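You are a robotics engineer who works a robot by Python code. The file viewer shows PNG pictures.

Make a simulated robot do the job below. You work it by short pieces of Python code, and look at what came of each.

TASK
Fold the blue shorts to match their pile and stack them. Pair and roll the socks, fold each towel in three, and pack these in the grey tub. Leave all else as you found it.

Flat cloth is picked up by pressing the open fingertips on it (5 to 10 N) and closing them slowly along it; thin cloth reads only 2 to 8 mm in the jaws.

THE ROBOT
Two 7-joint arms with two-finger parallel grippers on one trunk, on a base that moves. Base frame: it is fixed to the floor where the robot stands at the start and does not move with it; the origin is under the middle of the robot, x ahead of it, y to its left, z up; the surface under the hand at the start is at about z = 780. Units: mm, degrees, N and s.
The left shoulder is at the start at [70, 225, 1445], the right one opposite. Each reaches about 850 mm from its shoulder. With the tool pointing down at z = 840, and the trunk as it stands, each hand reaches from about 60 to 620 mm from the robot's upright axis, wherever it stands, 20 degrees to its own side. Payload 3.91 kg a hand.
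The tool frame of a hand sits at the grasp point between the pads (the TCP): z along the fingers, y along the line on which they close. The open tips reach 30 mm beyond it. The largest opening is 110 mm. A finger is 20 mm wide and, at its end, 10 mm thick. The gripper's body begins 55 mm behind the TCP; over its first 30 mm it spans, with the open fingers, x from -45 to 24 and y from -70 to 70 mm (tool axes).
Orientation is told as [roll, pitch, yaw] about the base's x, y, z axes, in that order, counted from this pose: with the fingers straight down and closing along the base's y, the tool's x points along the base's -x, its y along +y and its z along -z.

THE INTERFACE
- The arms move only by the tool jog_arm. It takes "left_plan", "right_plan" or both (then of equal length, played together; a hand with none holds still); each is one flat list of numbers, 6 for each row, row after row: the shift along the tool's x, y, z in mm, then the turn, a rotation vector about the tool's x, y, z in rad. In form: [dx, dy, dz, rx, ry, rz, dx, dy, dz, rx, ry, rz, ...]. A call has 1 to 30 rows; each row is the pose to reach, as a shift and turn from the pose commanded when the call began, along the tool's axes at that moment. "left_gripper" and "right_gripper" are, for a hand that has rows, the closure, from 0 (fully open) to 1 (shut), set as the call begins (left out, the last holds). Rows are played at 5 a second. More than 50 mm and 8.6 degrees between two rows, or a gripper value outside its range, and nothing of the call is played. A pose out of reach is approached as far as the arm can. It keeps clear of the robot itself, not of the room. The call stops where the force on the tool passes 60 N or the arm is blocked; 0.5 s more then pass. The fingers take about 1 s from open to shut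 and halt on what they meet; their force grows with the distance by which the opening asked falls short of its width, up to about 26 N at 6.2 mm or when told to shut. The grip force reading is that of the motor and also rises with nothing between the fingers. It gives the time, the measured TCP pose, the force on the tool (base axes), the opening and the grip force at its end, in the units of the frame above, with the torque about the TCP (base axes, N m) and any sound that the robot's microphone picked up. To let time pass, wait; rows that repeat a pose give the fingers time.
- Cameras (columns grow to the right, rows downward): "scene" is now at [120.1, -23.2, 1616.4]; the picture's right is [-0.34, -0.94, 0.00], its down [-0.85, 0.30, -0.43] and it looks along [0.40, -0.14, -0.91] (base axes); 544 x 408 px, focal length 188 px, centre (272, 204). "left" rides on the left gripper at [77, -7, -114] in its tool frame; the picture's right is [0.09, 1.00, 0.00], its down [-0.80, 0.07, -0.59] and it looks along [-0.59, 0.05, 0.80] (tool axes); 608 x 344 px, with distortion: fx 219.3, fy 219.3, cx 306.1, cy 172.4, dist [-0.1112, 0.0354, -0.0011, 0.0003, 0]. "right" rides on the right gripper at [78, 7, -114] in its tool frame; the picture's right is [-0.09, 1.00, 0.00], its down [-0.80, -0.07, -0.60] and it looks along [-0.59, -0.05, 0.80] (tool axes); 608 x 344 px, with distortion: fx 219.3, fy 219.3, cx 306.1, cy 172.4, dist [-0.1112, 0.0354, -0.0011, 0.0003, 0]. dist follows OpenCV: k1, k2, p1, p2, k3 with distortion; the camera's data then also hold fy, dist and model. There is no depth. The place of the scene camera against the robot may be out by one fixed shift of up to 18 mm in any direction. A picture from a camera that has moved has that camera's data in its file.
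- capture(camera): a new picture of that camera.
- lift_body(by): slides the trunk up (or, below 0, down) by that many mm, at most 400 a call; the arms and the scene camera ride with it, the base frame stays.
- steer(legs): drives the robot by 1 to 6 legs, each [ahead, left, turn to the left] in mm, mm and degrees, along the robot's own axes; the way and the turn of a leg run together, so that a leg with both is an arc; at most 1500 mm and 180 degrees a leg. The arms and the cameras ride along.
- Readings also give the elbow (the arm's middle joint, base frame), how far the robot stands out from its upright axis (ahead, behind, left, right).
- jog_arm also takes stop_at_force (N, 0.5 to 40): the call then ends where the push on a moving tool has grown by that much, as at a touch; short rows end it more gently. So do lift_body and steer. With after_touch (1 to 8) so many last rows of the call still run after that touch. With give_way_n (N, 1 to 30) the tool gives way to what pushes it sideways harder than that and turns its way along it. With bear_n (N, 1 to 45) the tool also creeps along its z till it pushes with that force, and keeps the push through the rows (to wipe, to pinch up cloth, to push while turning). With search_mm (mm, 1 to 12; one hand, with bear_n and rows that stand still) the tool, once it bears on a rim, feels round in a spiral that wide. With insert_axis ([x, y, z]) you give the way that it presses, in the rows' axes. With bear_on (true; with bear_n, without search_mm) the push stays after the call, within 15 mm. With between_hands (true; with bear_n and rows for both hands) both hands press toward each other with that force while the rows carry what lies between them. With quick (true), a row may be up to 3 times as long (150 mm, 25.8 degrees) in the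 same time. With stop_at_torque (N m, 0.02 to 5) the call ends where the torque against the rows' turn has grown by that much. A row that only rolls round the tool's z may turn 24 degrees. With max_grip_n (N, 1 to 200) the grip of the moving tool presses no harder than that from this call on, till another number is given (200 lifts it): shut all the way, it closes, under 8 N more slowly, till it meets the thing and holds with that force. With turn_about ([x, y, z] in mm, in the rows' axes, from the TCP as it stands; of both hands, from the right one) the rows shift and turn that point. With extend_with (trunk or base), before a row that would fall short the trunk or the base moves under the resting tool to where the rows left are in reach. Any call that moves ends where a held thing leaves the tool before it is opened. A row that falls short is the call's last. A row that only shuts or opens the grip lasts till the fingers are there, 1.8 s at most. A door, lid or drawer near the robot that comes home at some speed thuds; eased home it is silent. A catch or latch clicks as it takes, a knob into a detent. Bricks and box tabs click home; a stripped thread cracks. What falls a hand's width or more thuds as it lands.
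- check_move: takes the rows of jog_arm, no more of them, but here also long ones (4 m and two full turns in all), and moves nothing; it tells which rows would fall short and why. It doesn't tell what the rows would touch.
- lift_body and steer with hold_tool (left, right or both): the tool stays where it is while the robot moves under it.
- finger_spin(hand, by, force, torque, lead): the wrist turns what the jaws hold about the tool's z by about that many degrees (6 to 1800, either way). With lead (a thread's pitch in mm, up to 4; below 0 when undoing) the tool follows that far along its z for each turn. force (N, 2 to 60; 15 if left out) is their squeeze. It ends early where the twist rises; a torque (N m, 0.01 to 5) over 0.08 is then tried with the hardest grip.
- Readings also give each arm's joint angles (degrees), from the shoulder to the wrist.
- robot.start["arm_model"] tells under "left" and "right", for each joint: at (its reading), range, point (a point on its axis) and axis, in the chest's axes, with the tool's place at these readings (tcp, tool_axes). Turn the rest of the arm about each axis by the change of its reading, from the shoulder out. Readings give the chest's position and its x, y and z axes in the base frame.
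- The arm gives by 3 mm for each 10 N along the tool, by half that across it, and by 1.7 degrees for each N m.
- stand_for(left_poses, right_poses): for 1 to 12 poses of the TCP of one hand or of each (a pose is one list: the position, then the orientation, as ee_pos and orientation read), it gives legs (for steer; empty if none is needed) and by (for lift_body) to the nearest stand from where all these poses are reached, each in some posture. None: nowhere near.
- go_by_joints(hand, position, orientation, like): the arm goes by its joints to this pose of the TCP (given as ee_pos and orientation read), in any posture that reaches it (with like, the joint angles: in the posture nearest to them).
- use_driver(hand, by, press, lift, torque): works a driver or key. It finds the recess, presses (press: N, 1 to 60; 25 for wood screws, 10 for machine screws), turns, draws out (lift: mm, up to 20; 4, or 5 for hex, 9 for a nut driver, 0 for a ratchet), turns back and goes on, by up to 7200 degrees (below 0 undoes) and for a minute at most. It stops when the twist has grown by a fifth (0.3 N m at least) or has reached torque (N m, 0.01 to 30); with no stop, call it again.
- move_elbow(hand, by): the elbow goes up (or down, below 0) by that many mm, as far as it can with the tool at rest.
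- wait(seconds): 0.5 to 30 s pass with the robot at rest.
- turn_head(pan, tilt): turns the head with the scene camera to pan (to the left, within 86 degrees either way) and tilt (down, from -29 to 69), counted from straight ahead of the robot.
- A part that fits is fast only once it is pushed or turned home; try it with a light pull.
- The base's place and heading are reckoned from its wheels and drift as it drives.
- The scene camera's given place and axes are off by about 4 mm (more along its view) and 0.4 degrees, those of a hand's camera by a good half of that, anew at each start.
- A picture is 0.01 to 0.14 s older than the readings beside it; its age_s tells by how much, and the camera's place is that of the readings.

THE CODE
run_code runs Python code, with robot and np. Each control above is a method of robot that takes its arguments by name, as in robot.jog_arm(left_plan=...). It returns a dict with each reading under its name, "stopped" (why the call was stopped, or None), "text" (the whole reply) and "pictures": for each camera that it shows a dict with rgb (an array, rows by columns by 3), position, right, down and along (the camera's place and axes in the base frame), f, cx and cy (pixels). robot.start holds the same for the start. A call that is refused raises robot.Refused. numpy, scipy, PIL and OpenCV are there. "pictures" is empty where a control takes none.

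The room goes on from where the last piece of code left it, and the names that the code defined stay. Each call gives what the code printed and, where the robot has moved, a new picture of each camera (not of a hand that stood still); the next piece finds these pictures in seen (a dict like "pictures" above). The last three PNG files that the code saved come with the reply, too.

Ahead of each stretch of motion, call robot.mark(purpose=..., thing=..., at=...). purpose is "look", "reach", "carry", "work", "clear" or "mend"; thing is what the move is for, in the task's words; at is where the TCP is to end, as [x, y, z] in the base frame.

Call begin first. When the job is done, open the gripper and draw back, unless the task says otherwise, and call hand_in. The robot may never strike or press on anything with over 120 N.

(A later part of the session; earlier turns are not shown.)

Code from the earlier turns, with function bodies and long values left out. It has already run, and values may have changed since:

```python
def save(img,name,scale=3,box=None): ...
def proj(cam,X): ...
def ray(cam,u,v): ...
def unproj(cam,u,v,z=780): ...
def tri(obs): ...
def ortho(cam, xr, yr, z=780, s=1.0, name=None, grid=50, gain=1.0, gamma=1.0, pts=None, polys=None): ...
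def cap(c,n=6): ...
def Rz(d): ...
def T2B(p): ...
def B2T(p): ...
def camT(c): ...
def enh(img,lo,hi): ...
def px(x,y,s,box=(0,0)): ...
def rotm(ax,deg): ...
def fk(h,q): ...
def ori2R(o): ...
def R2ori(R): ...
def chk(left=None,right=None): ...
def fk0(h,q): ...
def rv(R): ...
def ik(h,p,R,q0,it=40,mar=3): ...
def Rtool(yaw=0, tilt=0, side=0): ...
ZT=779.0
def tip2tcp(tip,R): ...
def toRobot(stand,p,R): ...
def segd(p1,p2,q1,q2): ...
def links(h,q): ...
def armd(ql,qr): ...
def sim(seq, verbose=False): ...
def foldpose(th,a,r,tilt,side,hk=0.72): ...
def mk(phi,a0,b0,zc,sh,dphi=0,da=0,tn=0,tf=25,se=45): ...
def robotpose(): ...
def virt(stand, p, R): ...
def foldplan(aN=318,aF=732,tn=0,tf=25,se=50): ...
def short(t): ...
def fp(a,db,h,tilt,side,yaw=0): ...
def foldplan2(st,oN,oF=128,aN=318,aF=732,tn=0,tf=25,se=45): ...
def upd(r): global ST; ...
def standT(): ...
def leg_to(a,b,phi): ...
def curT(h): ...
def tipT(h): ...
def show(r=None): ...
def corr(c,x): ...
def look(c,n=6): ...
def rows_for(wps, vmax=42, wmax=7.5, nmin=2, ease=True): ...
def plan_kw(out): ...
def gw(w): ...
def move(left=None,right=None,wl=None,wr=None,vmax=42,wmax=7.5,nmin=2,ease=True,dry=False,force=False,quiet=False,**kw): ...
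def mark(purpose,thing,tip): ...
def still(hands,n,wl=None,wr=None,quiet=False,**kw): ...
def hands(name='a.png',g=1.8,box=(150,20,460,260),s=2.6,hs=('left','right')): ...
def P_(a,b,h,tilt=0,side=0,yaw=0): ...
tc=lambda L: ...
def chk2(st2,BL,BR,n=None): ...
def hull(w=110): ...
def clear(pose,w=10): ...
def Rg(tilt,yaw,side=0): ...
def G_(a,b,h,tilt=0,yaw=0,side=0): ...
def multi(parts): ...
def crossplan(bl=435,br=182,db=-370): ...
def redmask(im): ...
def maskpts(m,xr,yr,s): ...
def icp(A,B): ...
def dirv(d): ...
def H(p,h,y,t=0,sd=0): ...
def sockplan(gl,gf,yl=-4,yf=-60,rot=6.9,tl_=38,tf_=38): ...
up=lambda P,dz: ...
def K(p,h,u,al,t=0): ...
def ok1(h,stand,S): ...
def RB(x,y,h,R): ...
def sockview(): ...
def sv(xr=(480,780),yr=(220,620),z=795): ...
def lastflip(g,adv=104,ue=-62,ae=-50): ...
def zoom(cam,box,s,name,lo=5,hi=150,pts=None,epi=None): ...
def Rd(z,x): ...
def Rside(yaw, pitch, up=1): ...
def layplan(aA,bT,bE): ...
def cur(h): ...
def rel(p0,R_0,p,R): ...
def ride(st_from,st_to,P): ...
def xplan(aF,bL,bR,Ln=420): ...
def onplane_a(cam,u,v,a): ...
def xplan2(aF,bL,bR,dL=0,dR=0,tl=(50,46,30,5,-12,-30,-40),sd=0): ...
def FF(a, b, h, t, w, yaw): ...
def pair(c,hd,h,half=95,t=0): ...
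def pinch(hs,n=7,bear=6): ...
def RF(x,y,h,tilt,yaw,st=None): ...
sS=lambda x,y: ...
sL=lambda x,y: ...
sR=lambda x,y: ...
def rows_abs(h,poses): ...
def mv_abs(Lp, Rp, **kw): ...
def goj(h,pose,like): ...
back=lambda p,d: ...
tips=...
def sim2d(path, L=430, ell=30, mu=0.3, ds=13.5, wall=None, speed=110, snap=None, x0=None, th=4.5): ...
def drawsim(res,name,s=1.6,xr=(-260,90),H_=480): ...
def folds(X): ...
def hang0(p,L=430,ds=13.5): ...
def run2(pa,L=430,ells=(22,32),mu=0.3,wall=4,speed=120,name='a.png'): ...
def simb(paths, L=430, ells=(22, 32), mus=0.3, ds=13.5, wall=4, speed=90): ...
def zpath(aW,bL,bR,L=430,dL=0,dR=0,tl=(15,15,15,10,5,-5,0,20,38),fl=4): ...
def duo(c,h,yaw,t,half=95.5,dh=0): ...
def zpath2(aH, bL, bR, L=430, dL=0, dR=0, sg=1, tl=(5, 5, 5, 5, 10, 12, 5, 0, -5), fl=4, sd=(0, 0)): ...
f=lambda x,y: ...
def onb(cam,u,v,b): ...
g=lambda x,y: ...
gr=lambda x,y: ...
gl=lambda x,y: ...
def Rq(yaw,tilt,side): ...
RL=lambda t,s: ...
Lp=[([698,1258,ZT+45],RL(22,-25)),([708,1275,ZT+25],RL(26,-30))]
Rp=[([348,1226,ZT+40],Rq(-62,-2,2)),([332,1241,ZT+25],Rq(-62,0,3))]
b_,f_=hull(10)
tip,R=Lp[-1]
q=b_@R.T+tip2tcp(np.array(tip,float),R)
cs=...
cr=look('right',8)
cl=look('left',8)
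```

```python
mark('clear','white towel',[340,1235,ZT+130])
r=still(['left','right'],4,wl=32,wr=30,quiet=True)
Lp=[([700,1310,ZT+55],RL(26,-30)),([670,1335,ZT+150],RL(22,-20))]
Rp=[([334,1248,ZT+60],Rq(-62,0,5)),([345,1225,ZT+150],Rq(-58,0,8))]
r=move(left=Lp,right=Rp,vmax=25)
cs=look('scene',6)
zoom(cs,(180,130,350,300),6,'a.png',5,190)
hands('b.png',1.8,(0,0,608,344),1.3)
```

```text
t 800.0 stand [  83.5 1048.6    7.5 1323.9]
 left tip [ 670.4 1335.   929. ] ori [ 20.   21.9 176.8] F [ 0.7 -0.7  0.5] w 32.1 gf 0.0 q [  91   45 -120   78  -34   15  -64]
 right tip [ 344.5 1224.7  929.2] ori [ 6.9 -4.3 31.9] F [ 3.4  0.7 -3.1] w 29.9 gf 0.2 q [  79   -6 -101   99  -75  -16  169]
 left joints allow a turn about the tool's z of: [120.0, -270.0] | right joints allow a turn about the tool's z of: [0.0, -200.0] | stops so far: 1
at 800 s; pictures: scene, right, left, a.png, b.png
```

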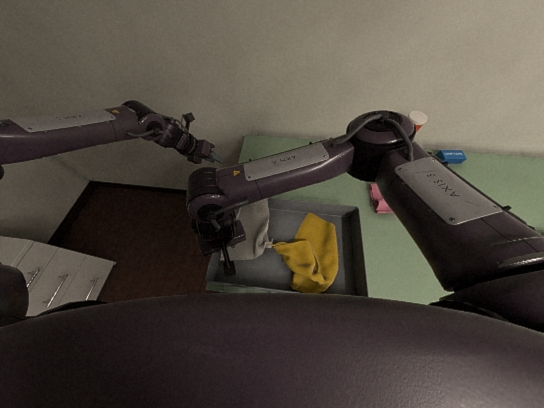

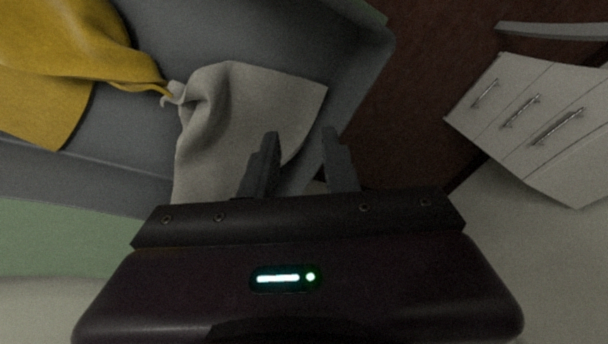

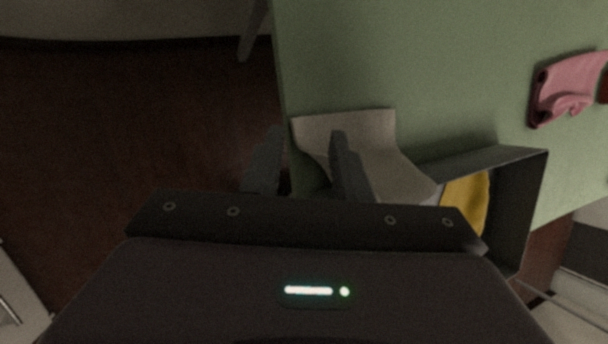

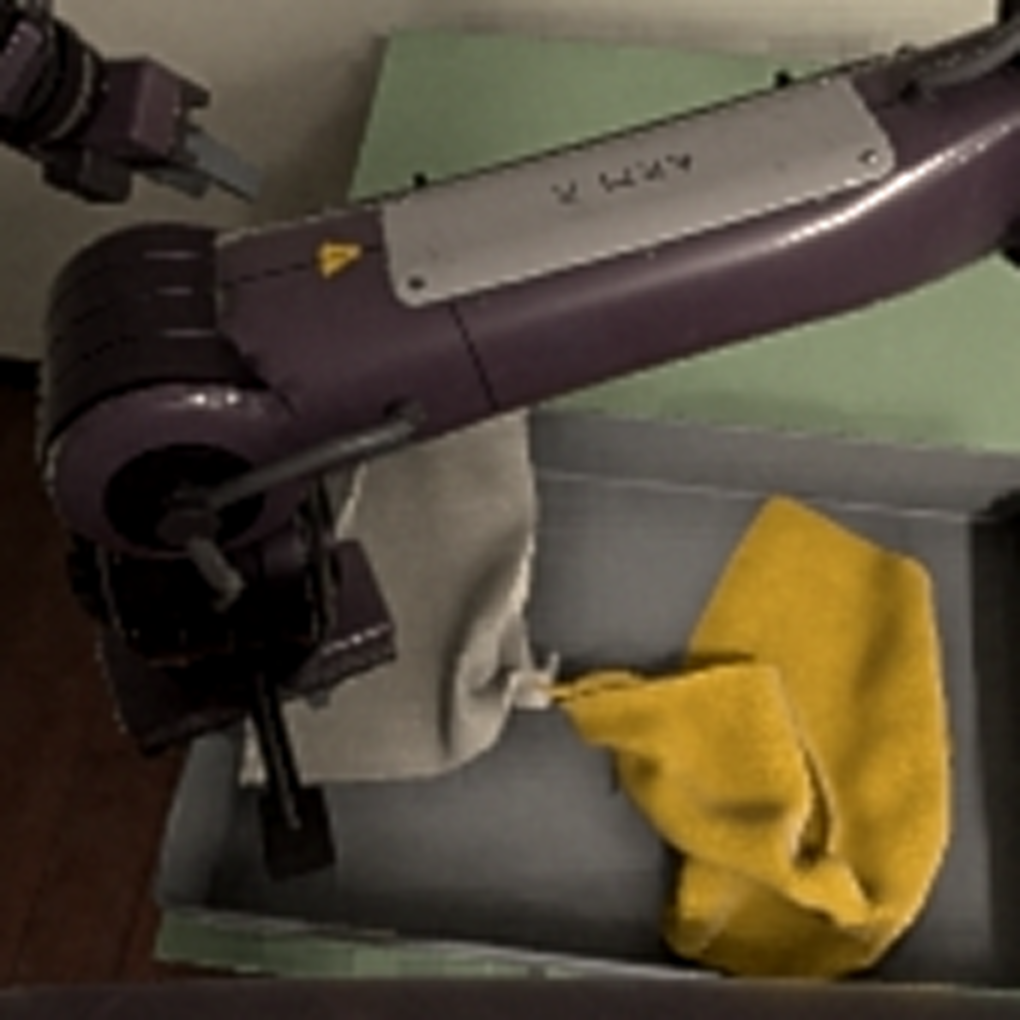

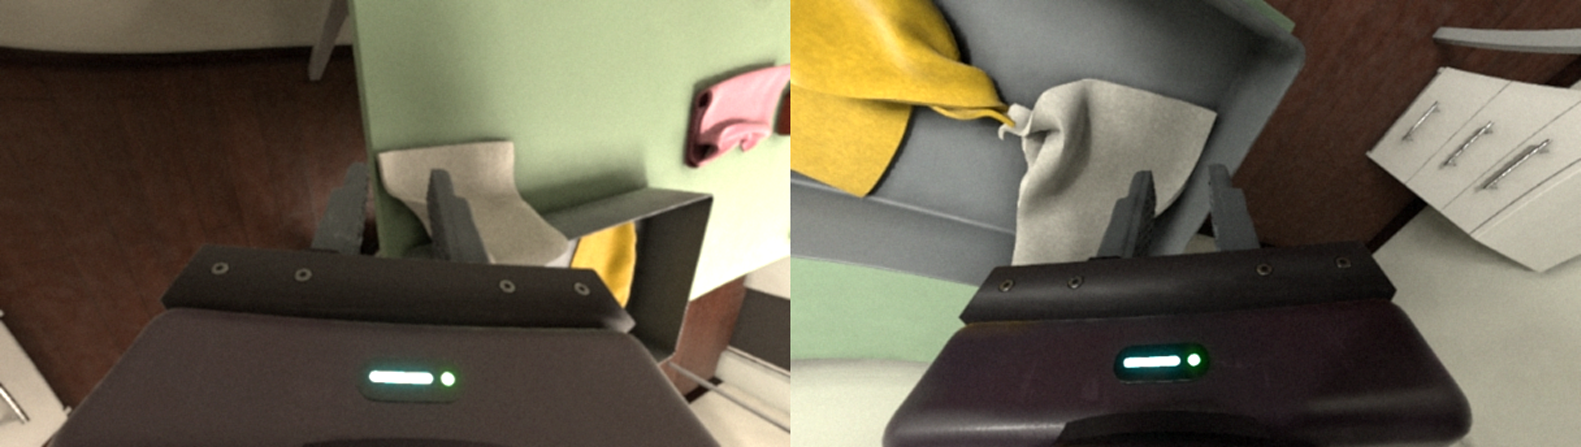

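```python
show()
cr=look('right',8);cl=look('left',8)
for nm,c,u,v,z in [('W1',cl,291,118,783),('W2',cl,395,109,783),('W4',cr,328,87,790),('hem',cr,228,61,786),('link',cr,172,93,790),('rim R',cl,438,188,879),('X',cr,60,150,786)]:
    print(nm,np.round(unproj(c,u,v,z)))
zoom(cr,(0,0,360,220),3.2,'a.png',5,150)
ortho(cl,(520,800),(1040,1360),783,3,'b.png',50,1.8)
```

```text
t 800.0 stand [  83.5 1048.6    7.5 1323.9]
 left tip [ 670.4 1335.   929. ] ori [ 20.   21.9 176.8] F [ 0.7 -0.7  0.5] w 32.1 gf 0.0 q [  91   45 -120   78  -34   15  -64]
 right tip [ 344.5 1224.7  929.2] ori [ 6.9 -4.3 31.9] F [ 3.4  0.7 -3.1] w 29.9 gf 0.2 q [  79   -6 -101   99  -75  -16  169]
W1 [ 680. 1302.  783.]
W2 [ 676. 1120.  783.]
W4 [ 327. 1273.  790.]
hem [ 350. 1149.  786.]
link [ 412. 1096.  790.]
rim R [ 567. 1124.  879.]
X [559. 961. 786.]
at 800 s; pictures: a.png, b.png
```

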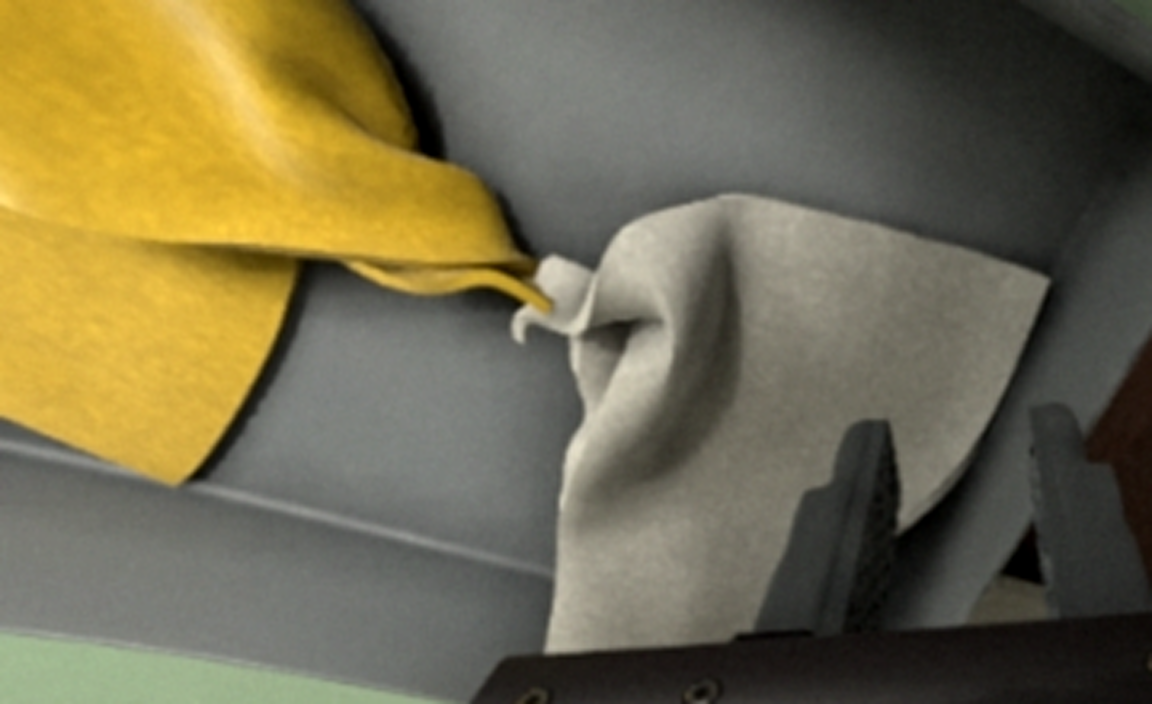

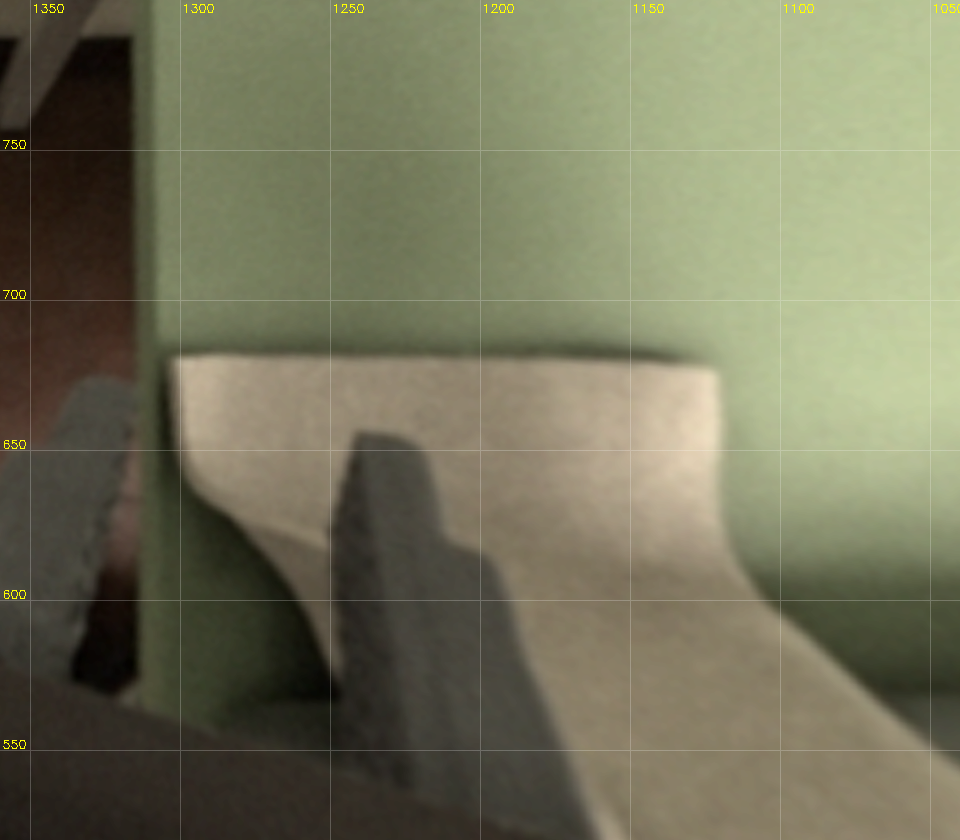

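```python
cs=look('scene',8)
import copy
def ray_a(c,u,v,a,dz):
    c2=dict(c);c2['position']=np.array(c['position'])+[0,0,dz]
    p0=np.array(unproj(c2,u,v,1100.));p1=np.array(unproj(c2,u,v,900.));t=(a-p0[0])/(p1[0]-p0[0]);return np.round(p0+t*(p1-p0))
for a in (700,715,730,745): print(a,ray_a(cs,294.7,176.2,a,108.7),ray_a(cs,290.6,194.7,a-30,110.7))
cl=look('left',16)
zoom(cl,(340,90,470,220),8,'a.png',5,130)
cr=look('right',16)
zoom(cr,(140,50,260,210),6.5,'b.png',5,130)
```

```text
700 [ 700. 1031.  947.] [ 670. 1037.  842.]
715 [ 715. 1030.  927.] [ 685. 1036.  817.]
730 [ 730. 1029.  907.] [ 700. 1035.  792.]
745 [ 745. 1028.  887.] [ 715. 1034.  767.]
at 800 s; pictures: a.png, b.png
```

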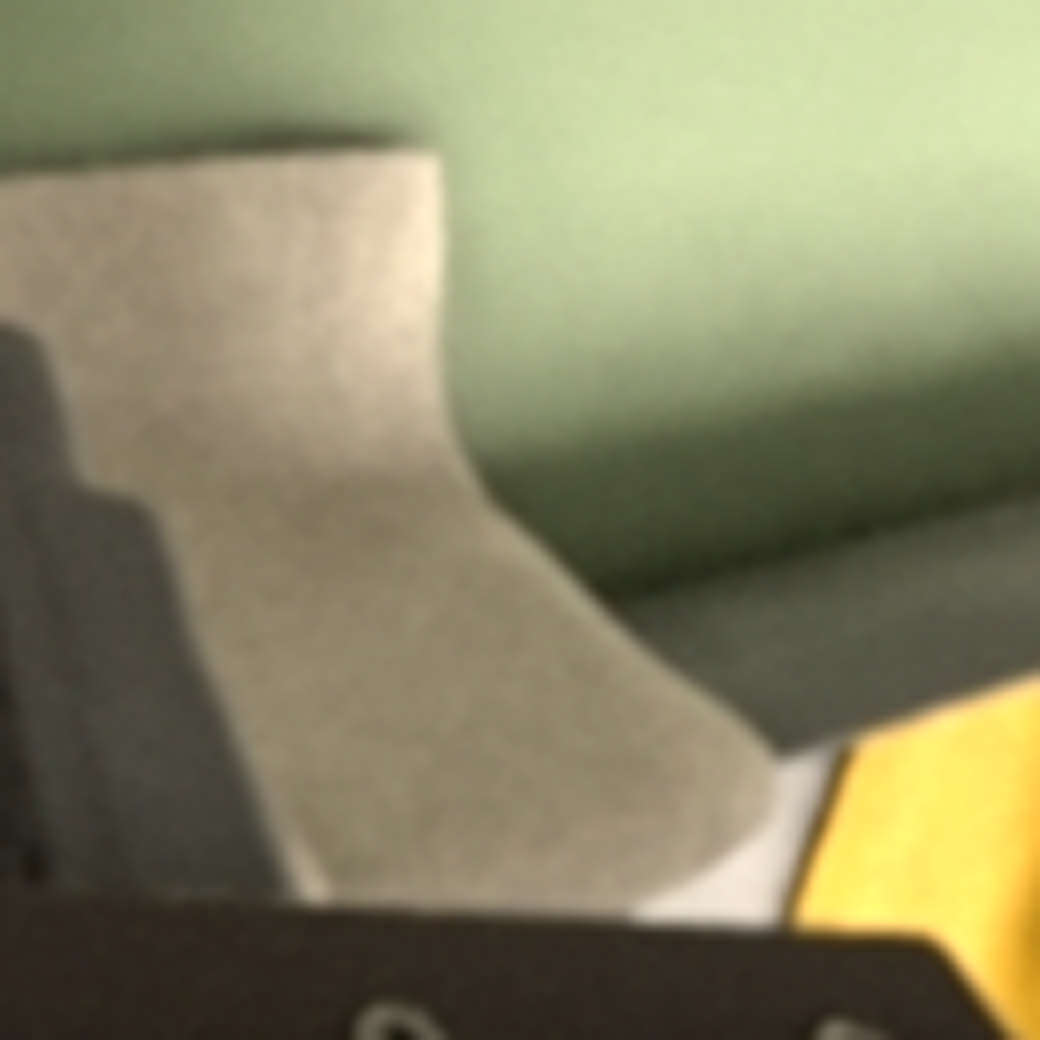

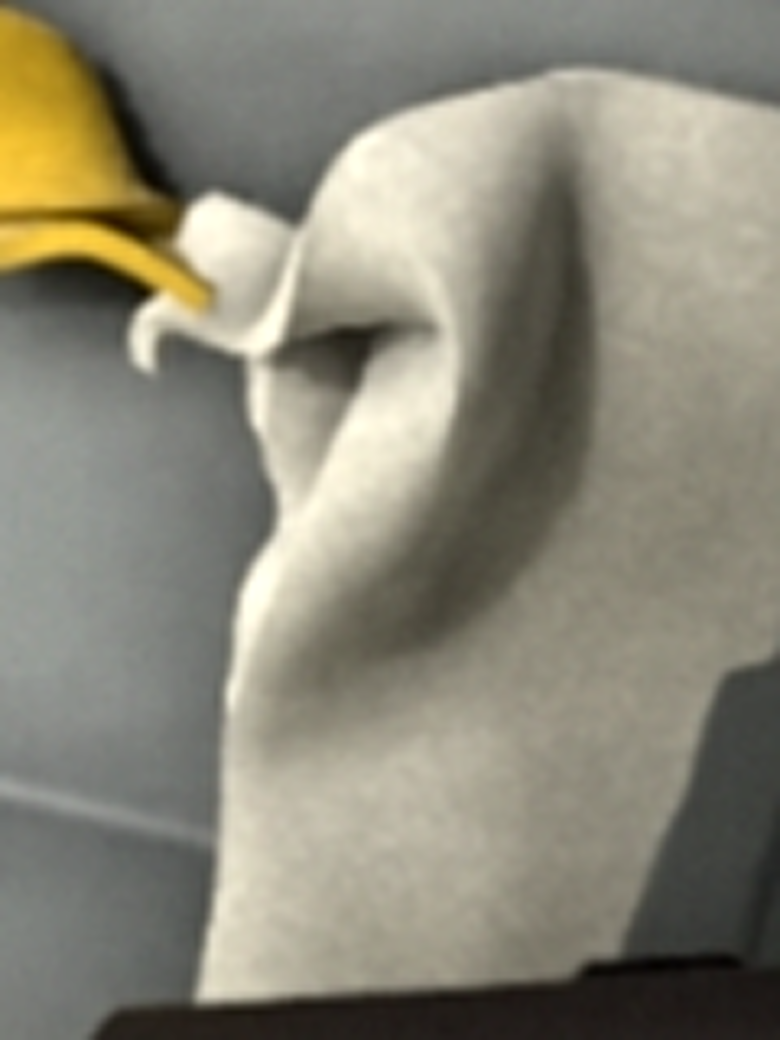

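```python
mark('reach','yellow towel',[520,975,ZT+110])
r=upd(robot.steer(legs=[leg_to(122,962,0)]));show(r)
RX=Rz(-15)@Rg(24,-180)
Lp=[([620,1130,ZT+185],Rz(-12)@Rg(23,-180,-8)),([505,975,ZT+120],RX)]
Rp=[([390,960,ZT+235],Rq(-35,0,4)),([440,720,ZT+240],Rq(0,0,0))]
move(left=Lp,right=Rp,dry=True)
```

```text
t 801.7 stand [ 1.1820e+02  9.6480e+02 -5.0000e-01  1.3239e+03]
 left tip [ 741.4 1166.9  929.5] ori [ 19.9  21.9 169. ] F [-0.4 -0.8 -1. ] w 32.1 gf 0.0 q [  91   45 -120   79  -34   15  -64]
 right tip [ 403.7 1101.5  929.2] ori [ 6.9 -4.3 24.1] F [ 3.4  1.1 -1.8] w 29.9 gf 0.1 q [  79   -7 -101   99  -75  -16  169]
 stops so far: 1
rows 11 every row is in reach
at 802 s; pictures: scene, right, left
```

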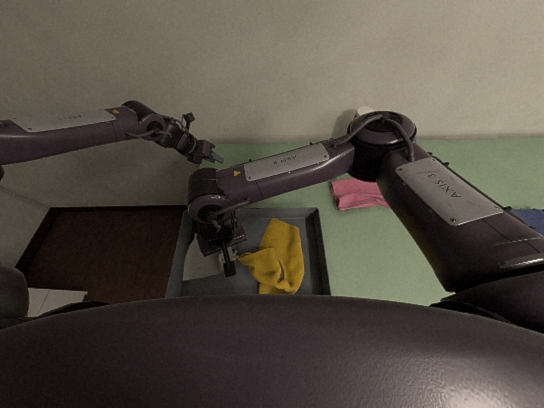

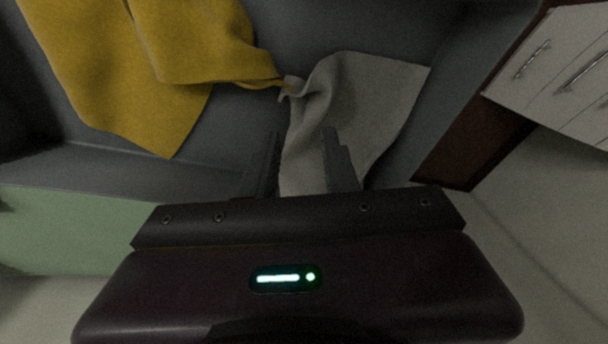

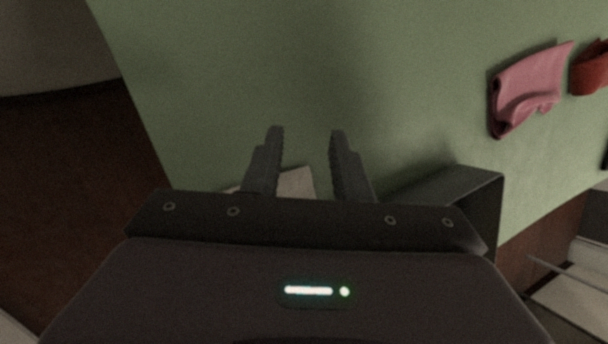

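```python
r=move(left=Lp,right=Rp,wl=36,wr=36)
cl=look('left',8);cs=look('scene',8)
zoom(cl,(150,0,460,230),3.6,'a.png',5,150)
ortho(cl,(400,620),(820,1100),786,3.5,'b.png',50,1.8)
zoom(cs,(180,130,380,300),5.5,'c.png',5,190)
```

```text
t 804.4 stand [ 1.1810e+02  9.6520e+02 -4.0000e-01  1.3238e+03]
 left tip [504.6 975.7 898.7] ori [  0.2  24.2 165. ] F [ 0.2 -1.2 -1.2] w 36.1 gf 0.1 q [  85   18 -117  116  -61  -40  -11]
 right tip [ 439.9  721.1 1019.1] ori [ 0.  -0.1 90.1] F [ 1.2 -1.  -2. ] w 36.1 gf 0.1 q [ 118   66 -123  138  -77    2   69]
 left joints allow a turn about the tool's z of: [180.0, -200.0] | right joints allow a turn about the tool's z of: [100.0, -240.0] | stops so far: 1
at 804 s; pictures: scene, right, left, a.png, b.png, c.png
```

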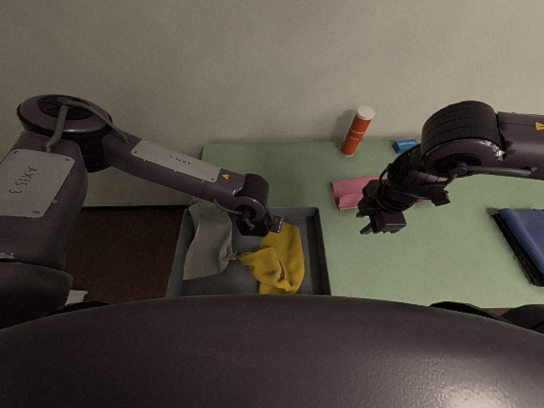

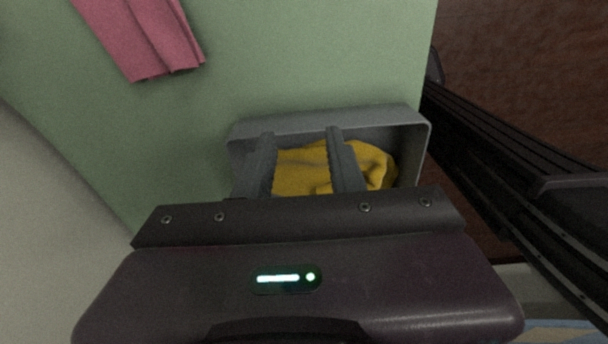

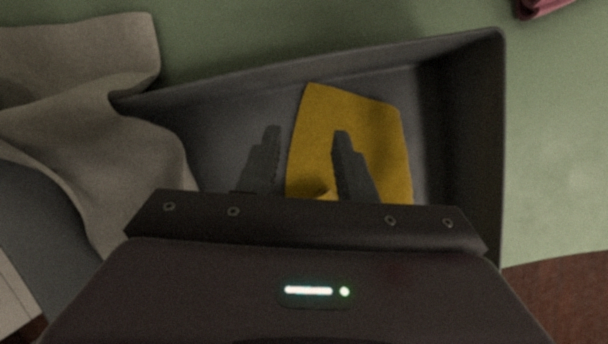

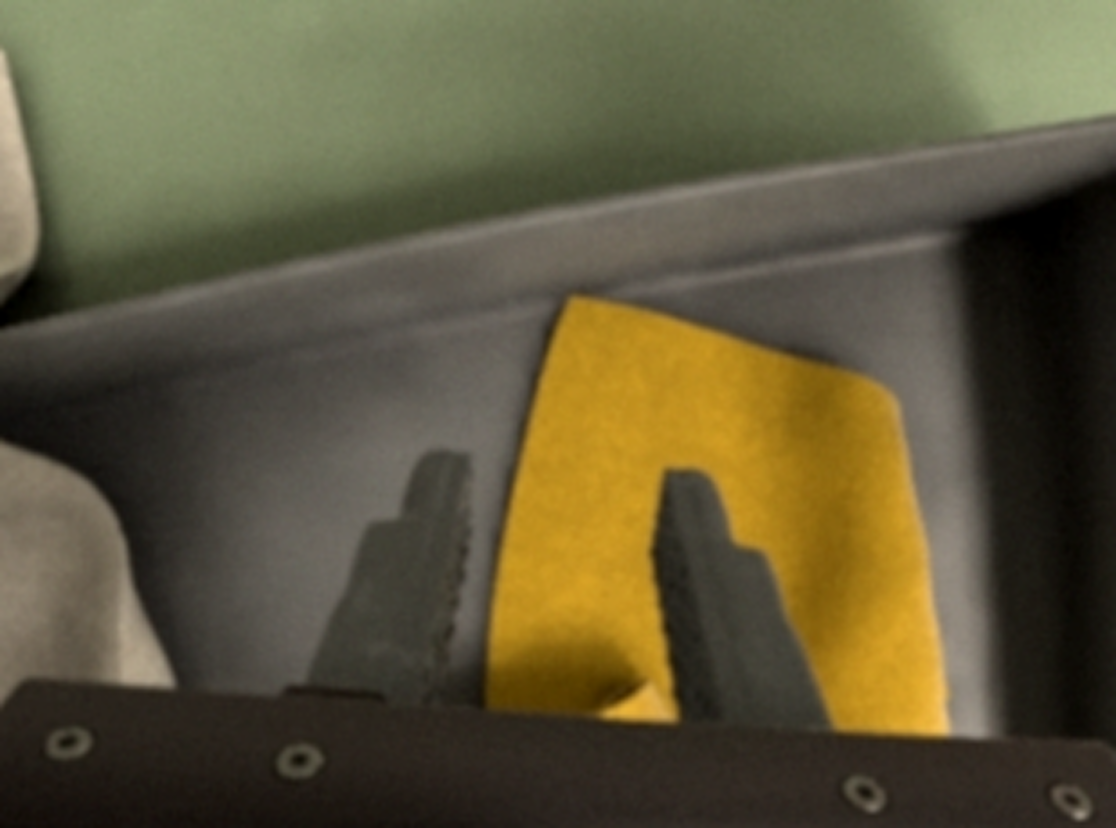

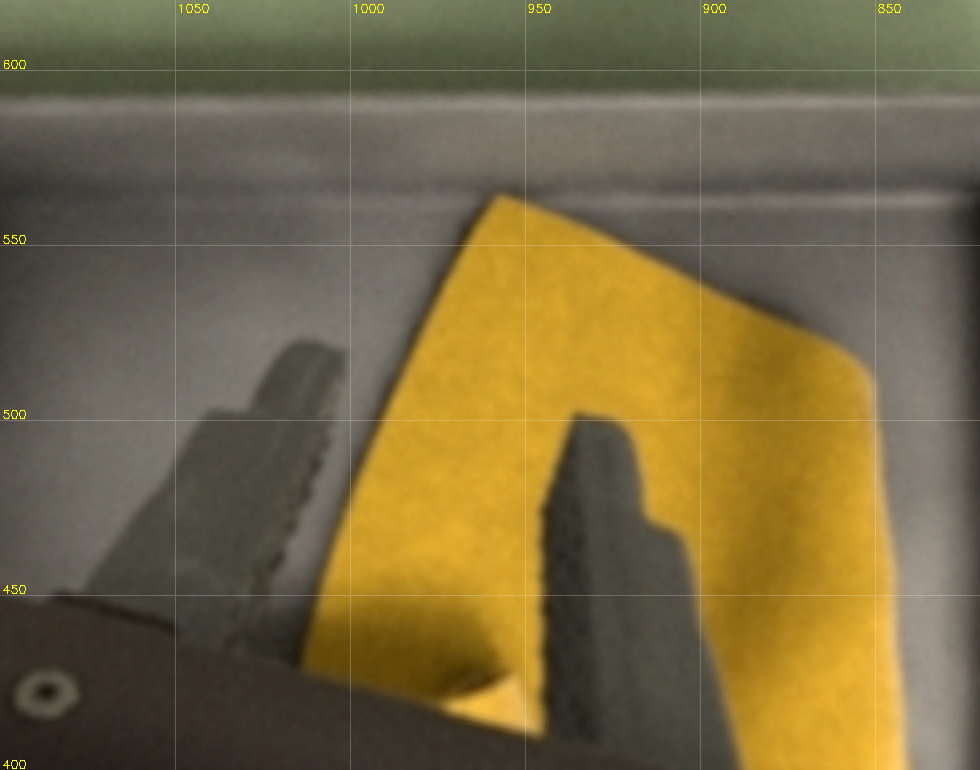

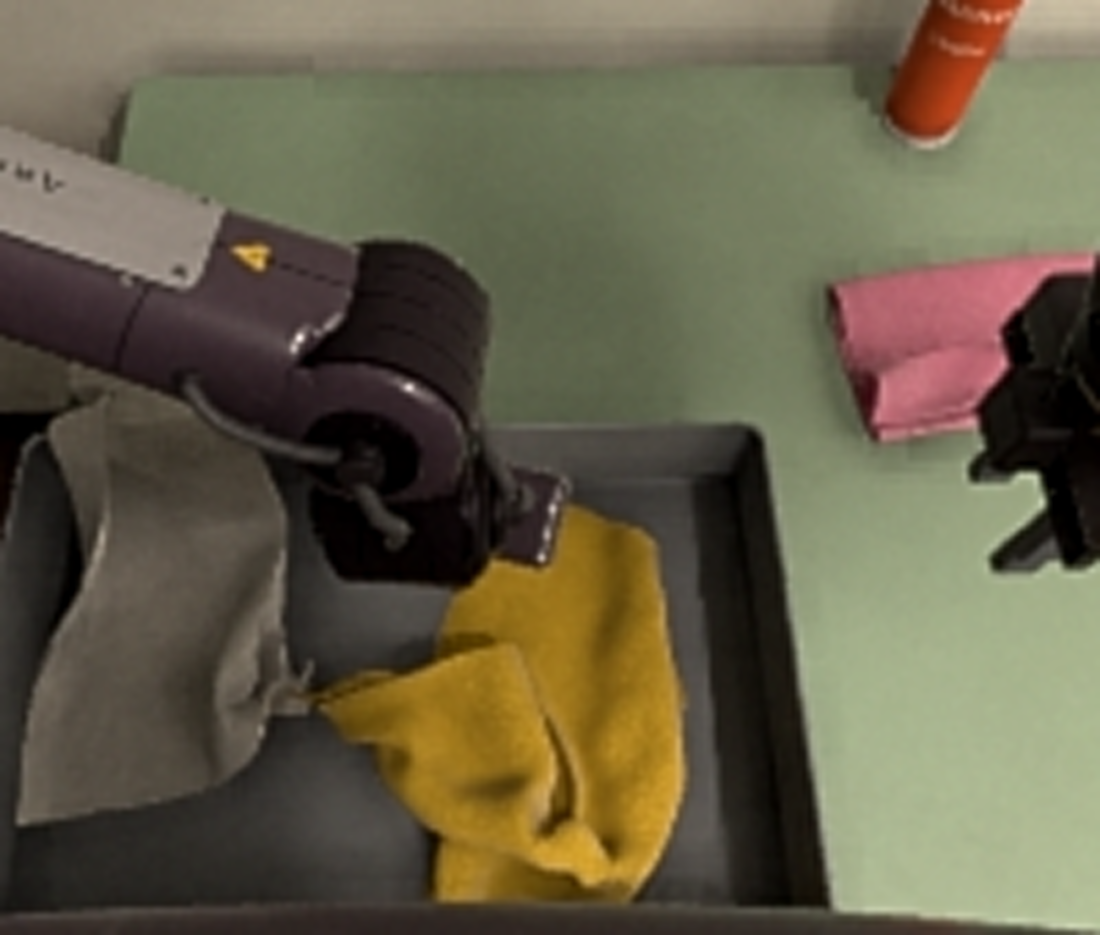

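```python
RX=Rz(-22)@Rg(22,-180,-3)
tipX=np.array([531,962,ZT+13.])
b_,f_=hull(36);q=b_@RX.T+tip2tcp(tipX-[0,0,6],RX)
print(np.round(q[q[:,2]<ZT+125][:,[0,2]]-[0,ZT]).tolist())
qf=f_@RX.T+tip2tcp(tipX,RX);print(np.round(qf-[0,0,ZT]).tolist())
mark('reach','yellow towel',tipX)
r=move(left=[(tipX+[-14,5,42],RX),(tipX+[-2,1,6],RX)],vmax=25)
cl=look('left',6)
zoom(cl,(220,60,400,200),5,'a.png',5,130,pts=[np.array([p[0],p[1],786]) for p in tips((tipX,RX),36)])
```

```text
[[492.0, 65.0], [482.0, 93.0], [437.0, 72.0], [427.0, 100.0], [551.0, 91.0], [541.0, 119.0], [496.0, 98.0]]
[[529.0, 982.0, 8.0], [533.0, 989.0, 8.0], [515.0, 949.0, 10.0], [512.0, 942.0, 11.0], [547.0, 975.0, 16.0], [550.0, 982.0, 15.0], [533.0, 942.0, 18.0], [529.0, 935.0, 18.0]]
t 806.5 stand [ 1.1810e+02  9.6520e+02 -4.0000e-01  1.3249e+03]
 left tip [528.9 963.6 798.1] ori [  2.7  21.9 158. ] F [-0.7  0.7 -0.4] w 36.1 gf 0.0 q [  77   16 -127   99  -34  -35  -39]
 right tip [ 439.8  719.6 1018.8] ori [ 0.  -0.2 90. ] F [ 1.6 -0.6 -0.8] w 36.1 gf 0.0 q [ 118   66 -123  138  -77    2   68]
 left joints allow a turn about the tool's z of: [150.0, -360.0] | stops so far: 1
at 807 s; pictures: scene, left, a.png
```

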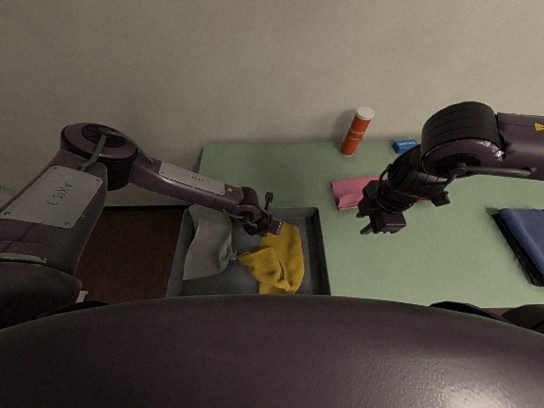

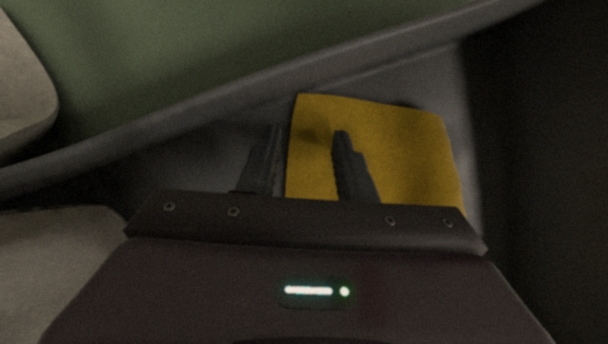

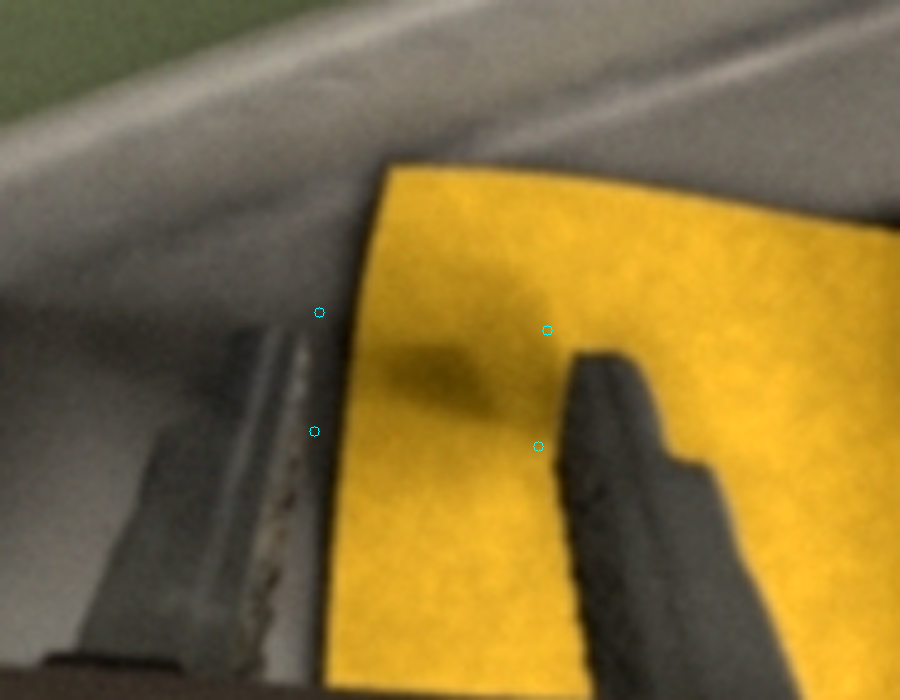

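```python
show()
r=move(left=[(tipX+[1,-1,-1],RX)],vmax=10,quiet=True)
r=pinch(['left'],bear=5)
cl=look('left',6)
zoom(cl,(220,60,420,200),4.5,'a.png',5,130)
```

```text
t 806.5 stand [ 1.1810e+02  9.6520e+02 -4.0000e-01  1.3249e+03]
 left tip [528.9 963.6 798.1] ori [  2.7  21.9 158. ] F [-0.7  0.7 -0.4] w 36.1 gf 0.0 q [  77   16 -127   99  -34  -35  -39]
 right tip [ 439.8  719.6 1018.8] ori [ 0.  -0.2 90. ] F [ 1.6 -0.6 -0.8] w 36.1 gf 0.0 q [ 118   66 -123  138  -77    2   68]
t 810.2 stand [ 1.181e+02  9.652e+02 -4.000e-01  1.325e+03]
 left tip [534.  958.6 790.9] ori [  3.3  22.2 158.2] F [-0.1 -1.8  6.5] w 11.4 gf 26.5 q [  76   15 -128   96  -33  -34  -40]
 right tip [ 439.4  719.5 1018.9] ori [ 0.  -0.2 90. ] F [ 1.5 -0.6 -0.7] w 36.1 gf 0.0 q [ 118   66 -123  138  -77    2   68]
 left joints allow a turn about the tool's z of: [150.0, -360.0] | stops so far: 1
at 810 s; pictures: scene, left, a.png
```

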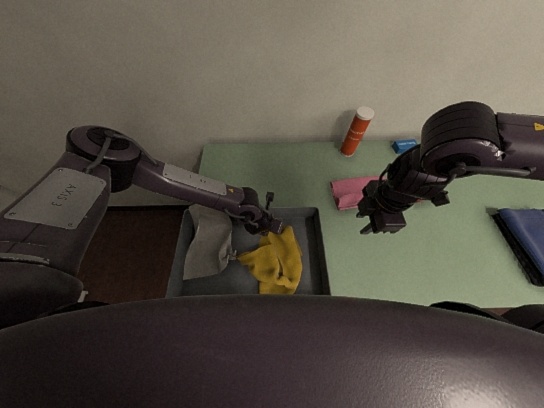

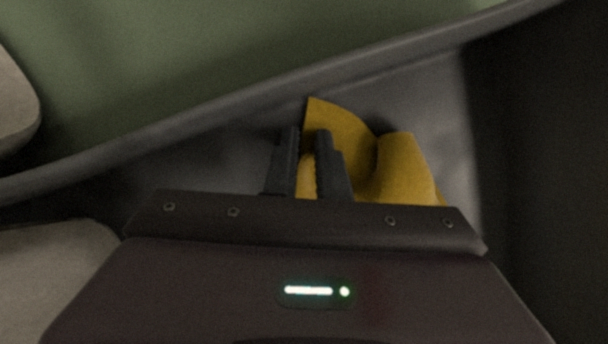

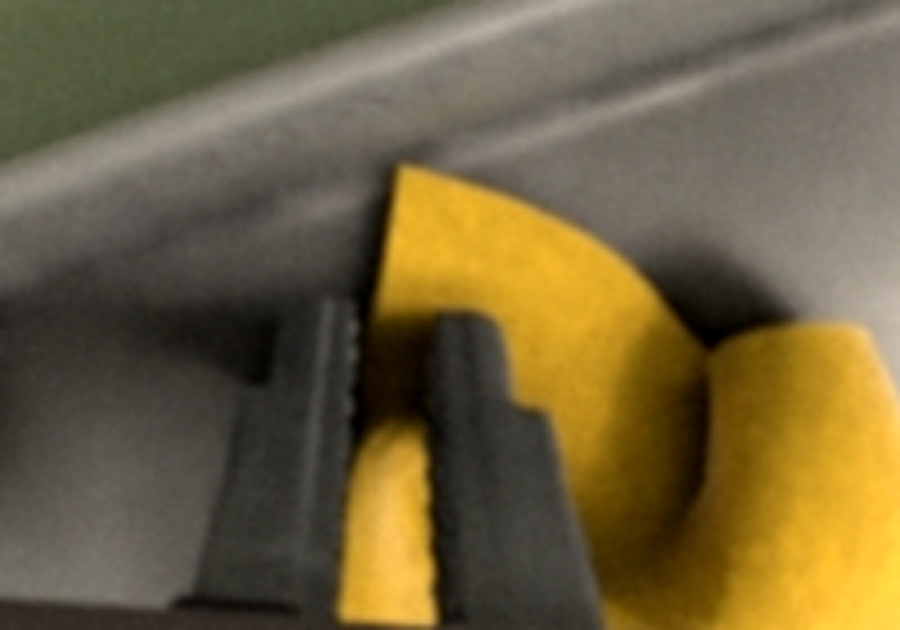

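```python
mark('work','yellow towel',[520,960,ZT+170])
r=move(left=[([520,962,ZT+70],RX),([520,965,ZT+170],Rz(-12)@Rg(18,-180,-10))],vmax=22)
cl=look('left',6);cs=look('scene',6);cr=look('right',6)
zoom(cl,(150,0,460,230),3.2,'a.png',5,150)
zoom(cs,(200,170,340,300),7,'b.png',5,190)
zoom(cr,(200,80,460,230),4,'c.png',5,190)
```

```text
t 812.5 stand [ 1.181e+02  9.652e+02 -4.000e-01  1.324e+03]
 left tip [520.4 965.6 946.9] ori [  9.6  17.9 167.9] F [ 1.  -1.7 -3.3] w 3.3 gf 26.3 q [  91   27 -112  118  -56  -24  -17]
 right tip [ 439.7  719.5 1018.9] ori [ 0.  -0.2 90. ] F [ 1.   0.3 -1. ] w 36.1 gf 0.1 q [ 118   66 -123  138  -77    2   68]
 left joints allow a turn about the tool's z of: [170.0, -200.0] | stops so far: 1
at 813 s; pictures: scene, left, a.png, b.png, c.png
```

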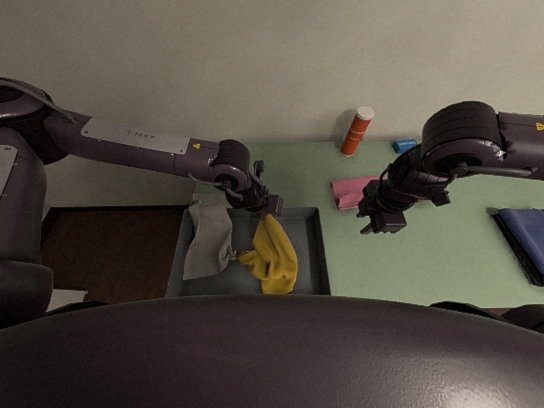

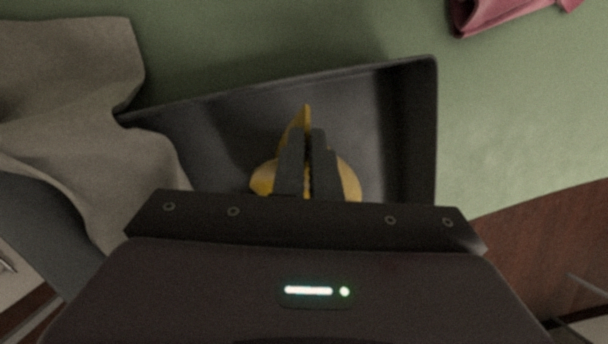

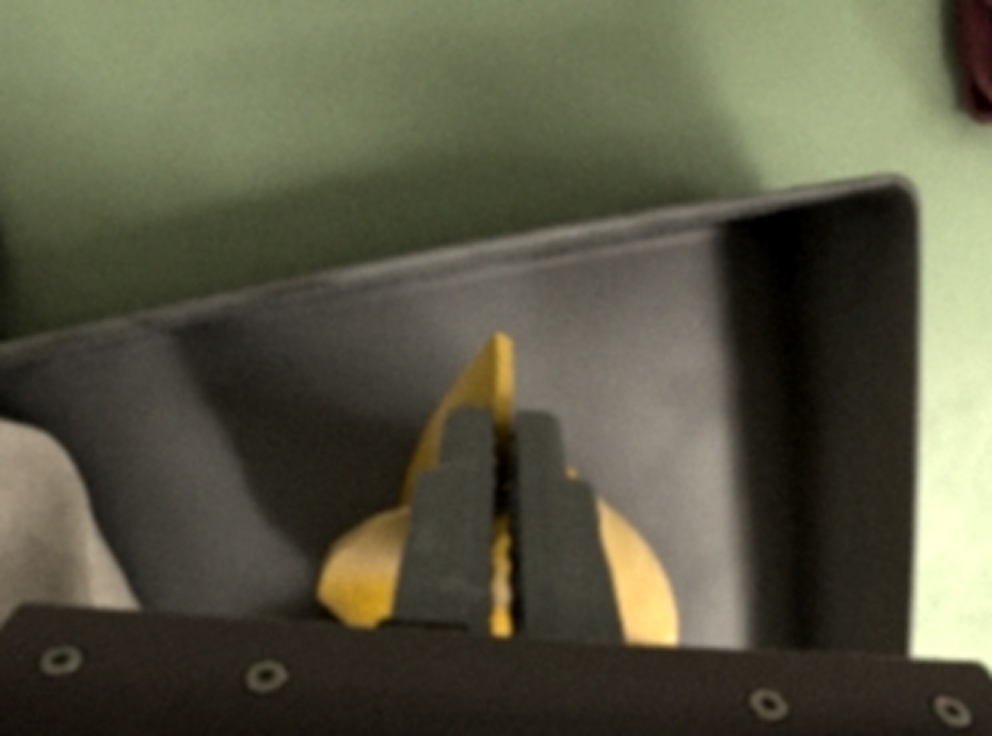

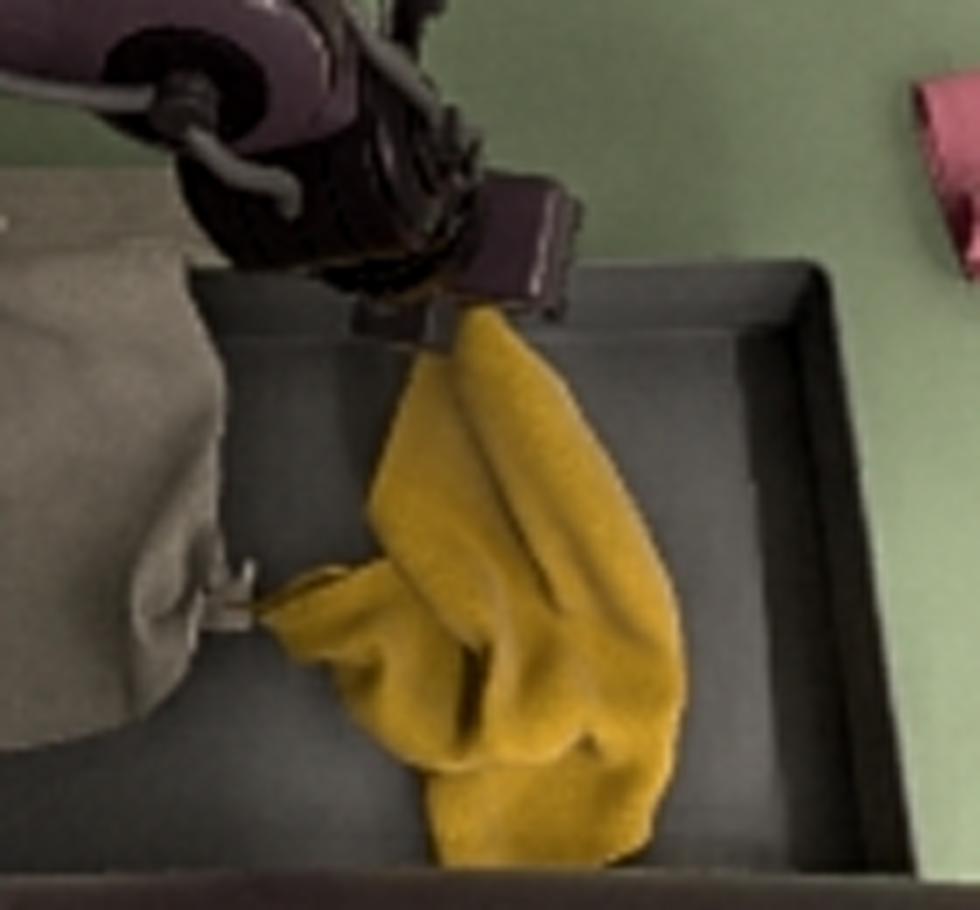

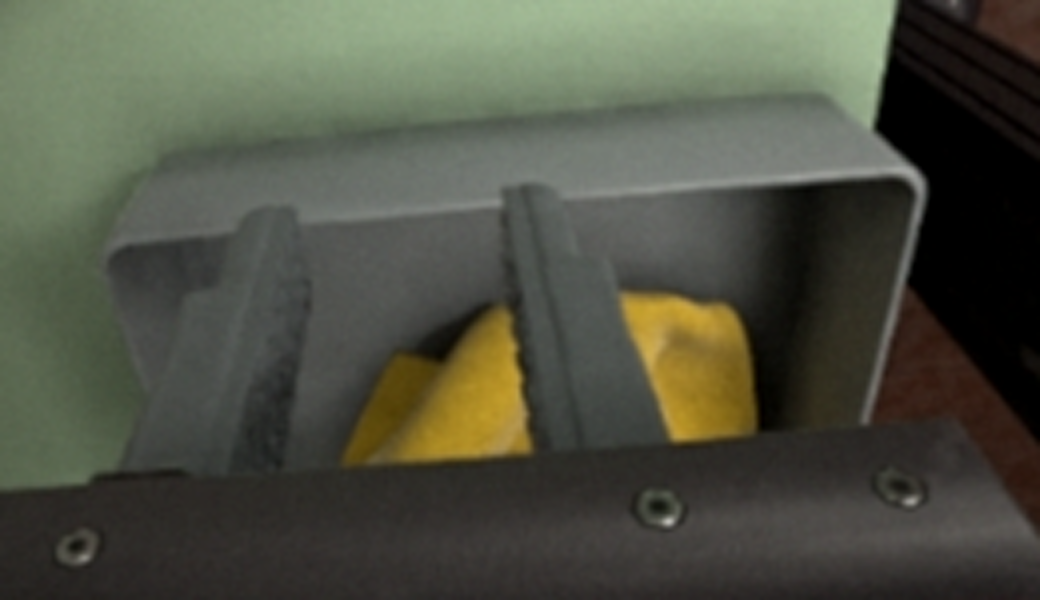

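```python
mark('work','yellow towel',[530,975,ZT+340])
r=move(left=[([530,975,ZT+340],Rz(-12)@Rg(25,-180,-25))],vmax=25)
cl=look('left',6);cs=look('scene',6);cr=look('right',6)
zoom(cl,(150,0,460,230),3.2,'a.png',5,150)
zoom(cs,(190,140,350,300),6.5,'b.png',5,190)
zoom(cr,(200,80,460,230),4,'c.png',5,190)
```

```text
t 815.9 stand [ 1.1810e+02  9.6520e+02 -4.0000e-01  1.3232e+03]
 left tip [ 529.8  976.  1118.3] ori [ 25.2  24.9 167.9] F [-1.9 -0.4 -3.3] w 3.3 gf 26.2 q [106  50 -98 133 -55  -4 -22]
 right tip [ 439.7  720.1 1019. ] ori [ 0.  -0.1 90. ] F [ 2.   0.1 -0.4] w 36.1 gf 0.1 q [ 118   66 -123  138  -77    2   69]
 left joints allow a turn about the tool's z of: [150.0, -200.0] | stops so far: 1
at 819 s; pictures: scene, left, a.png, b.png, c.png
```

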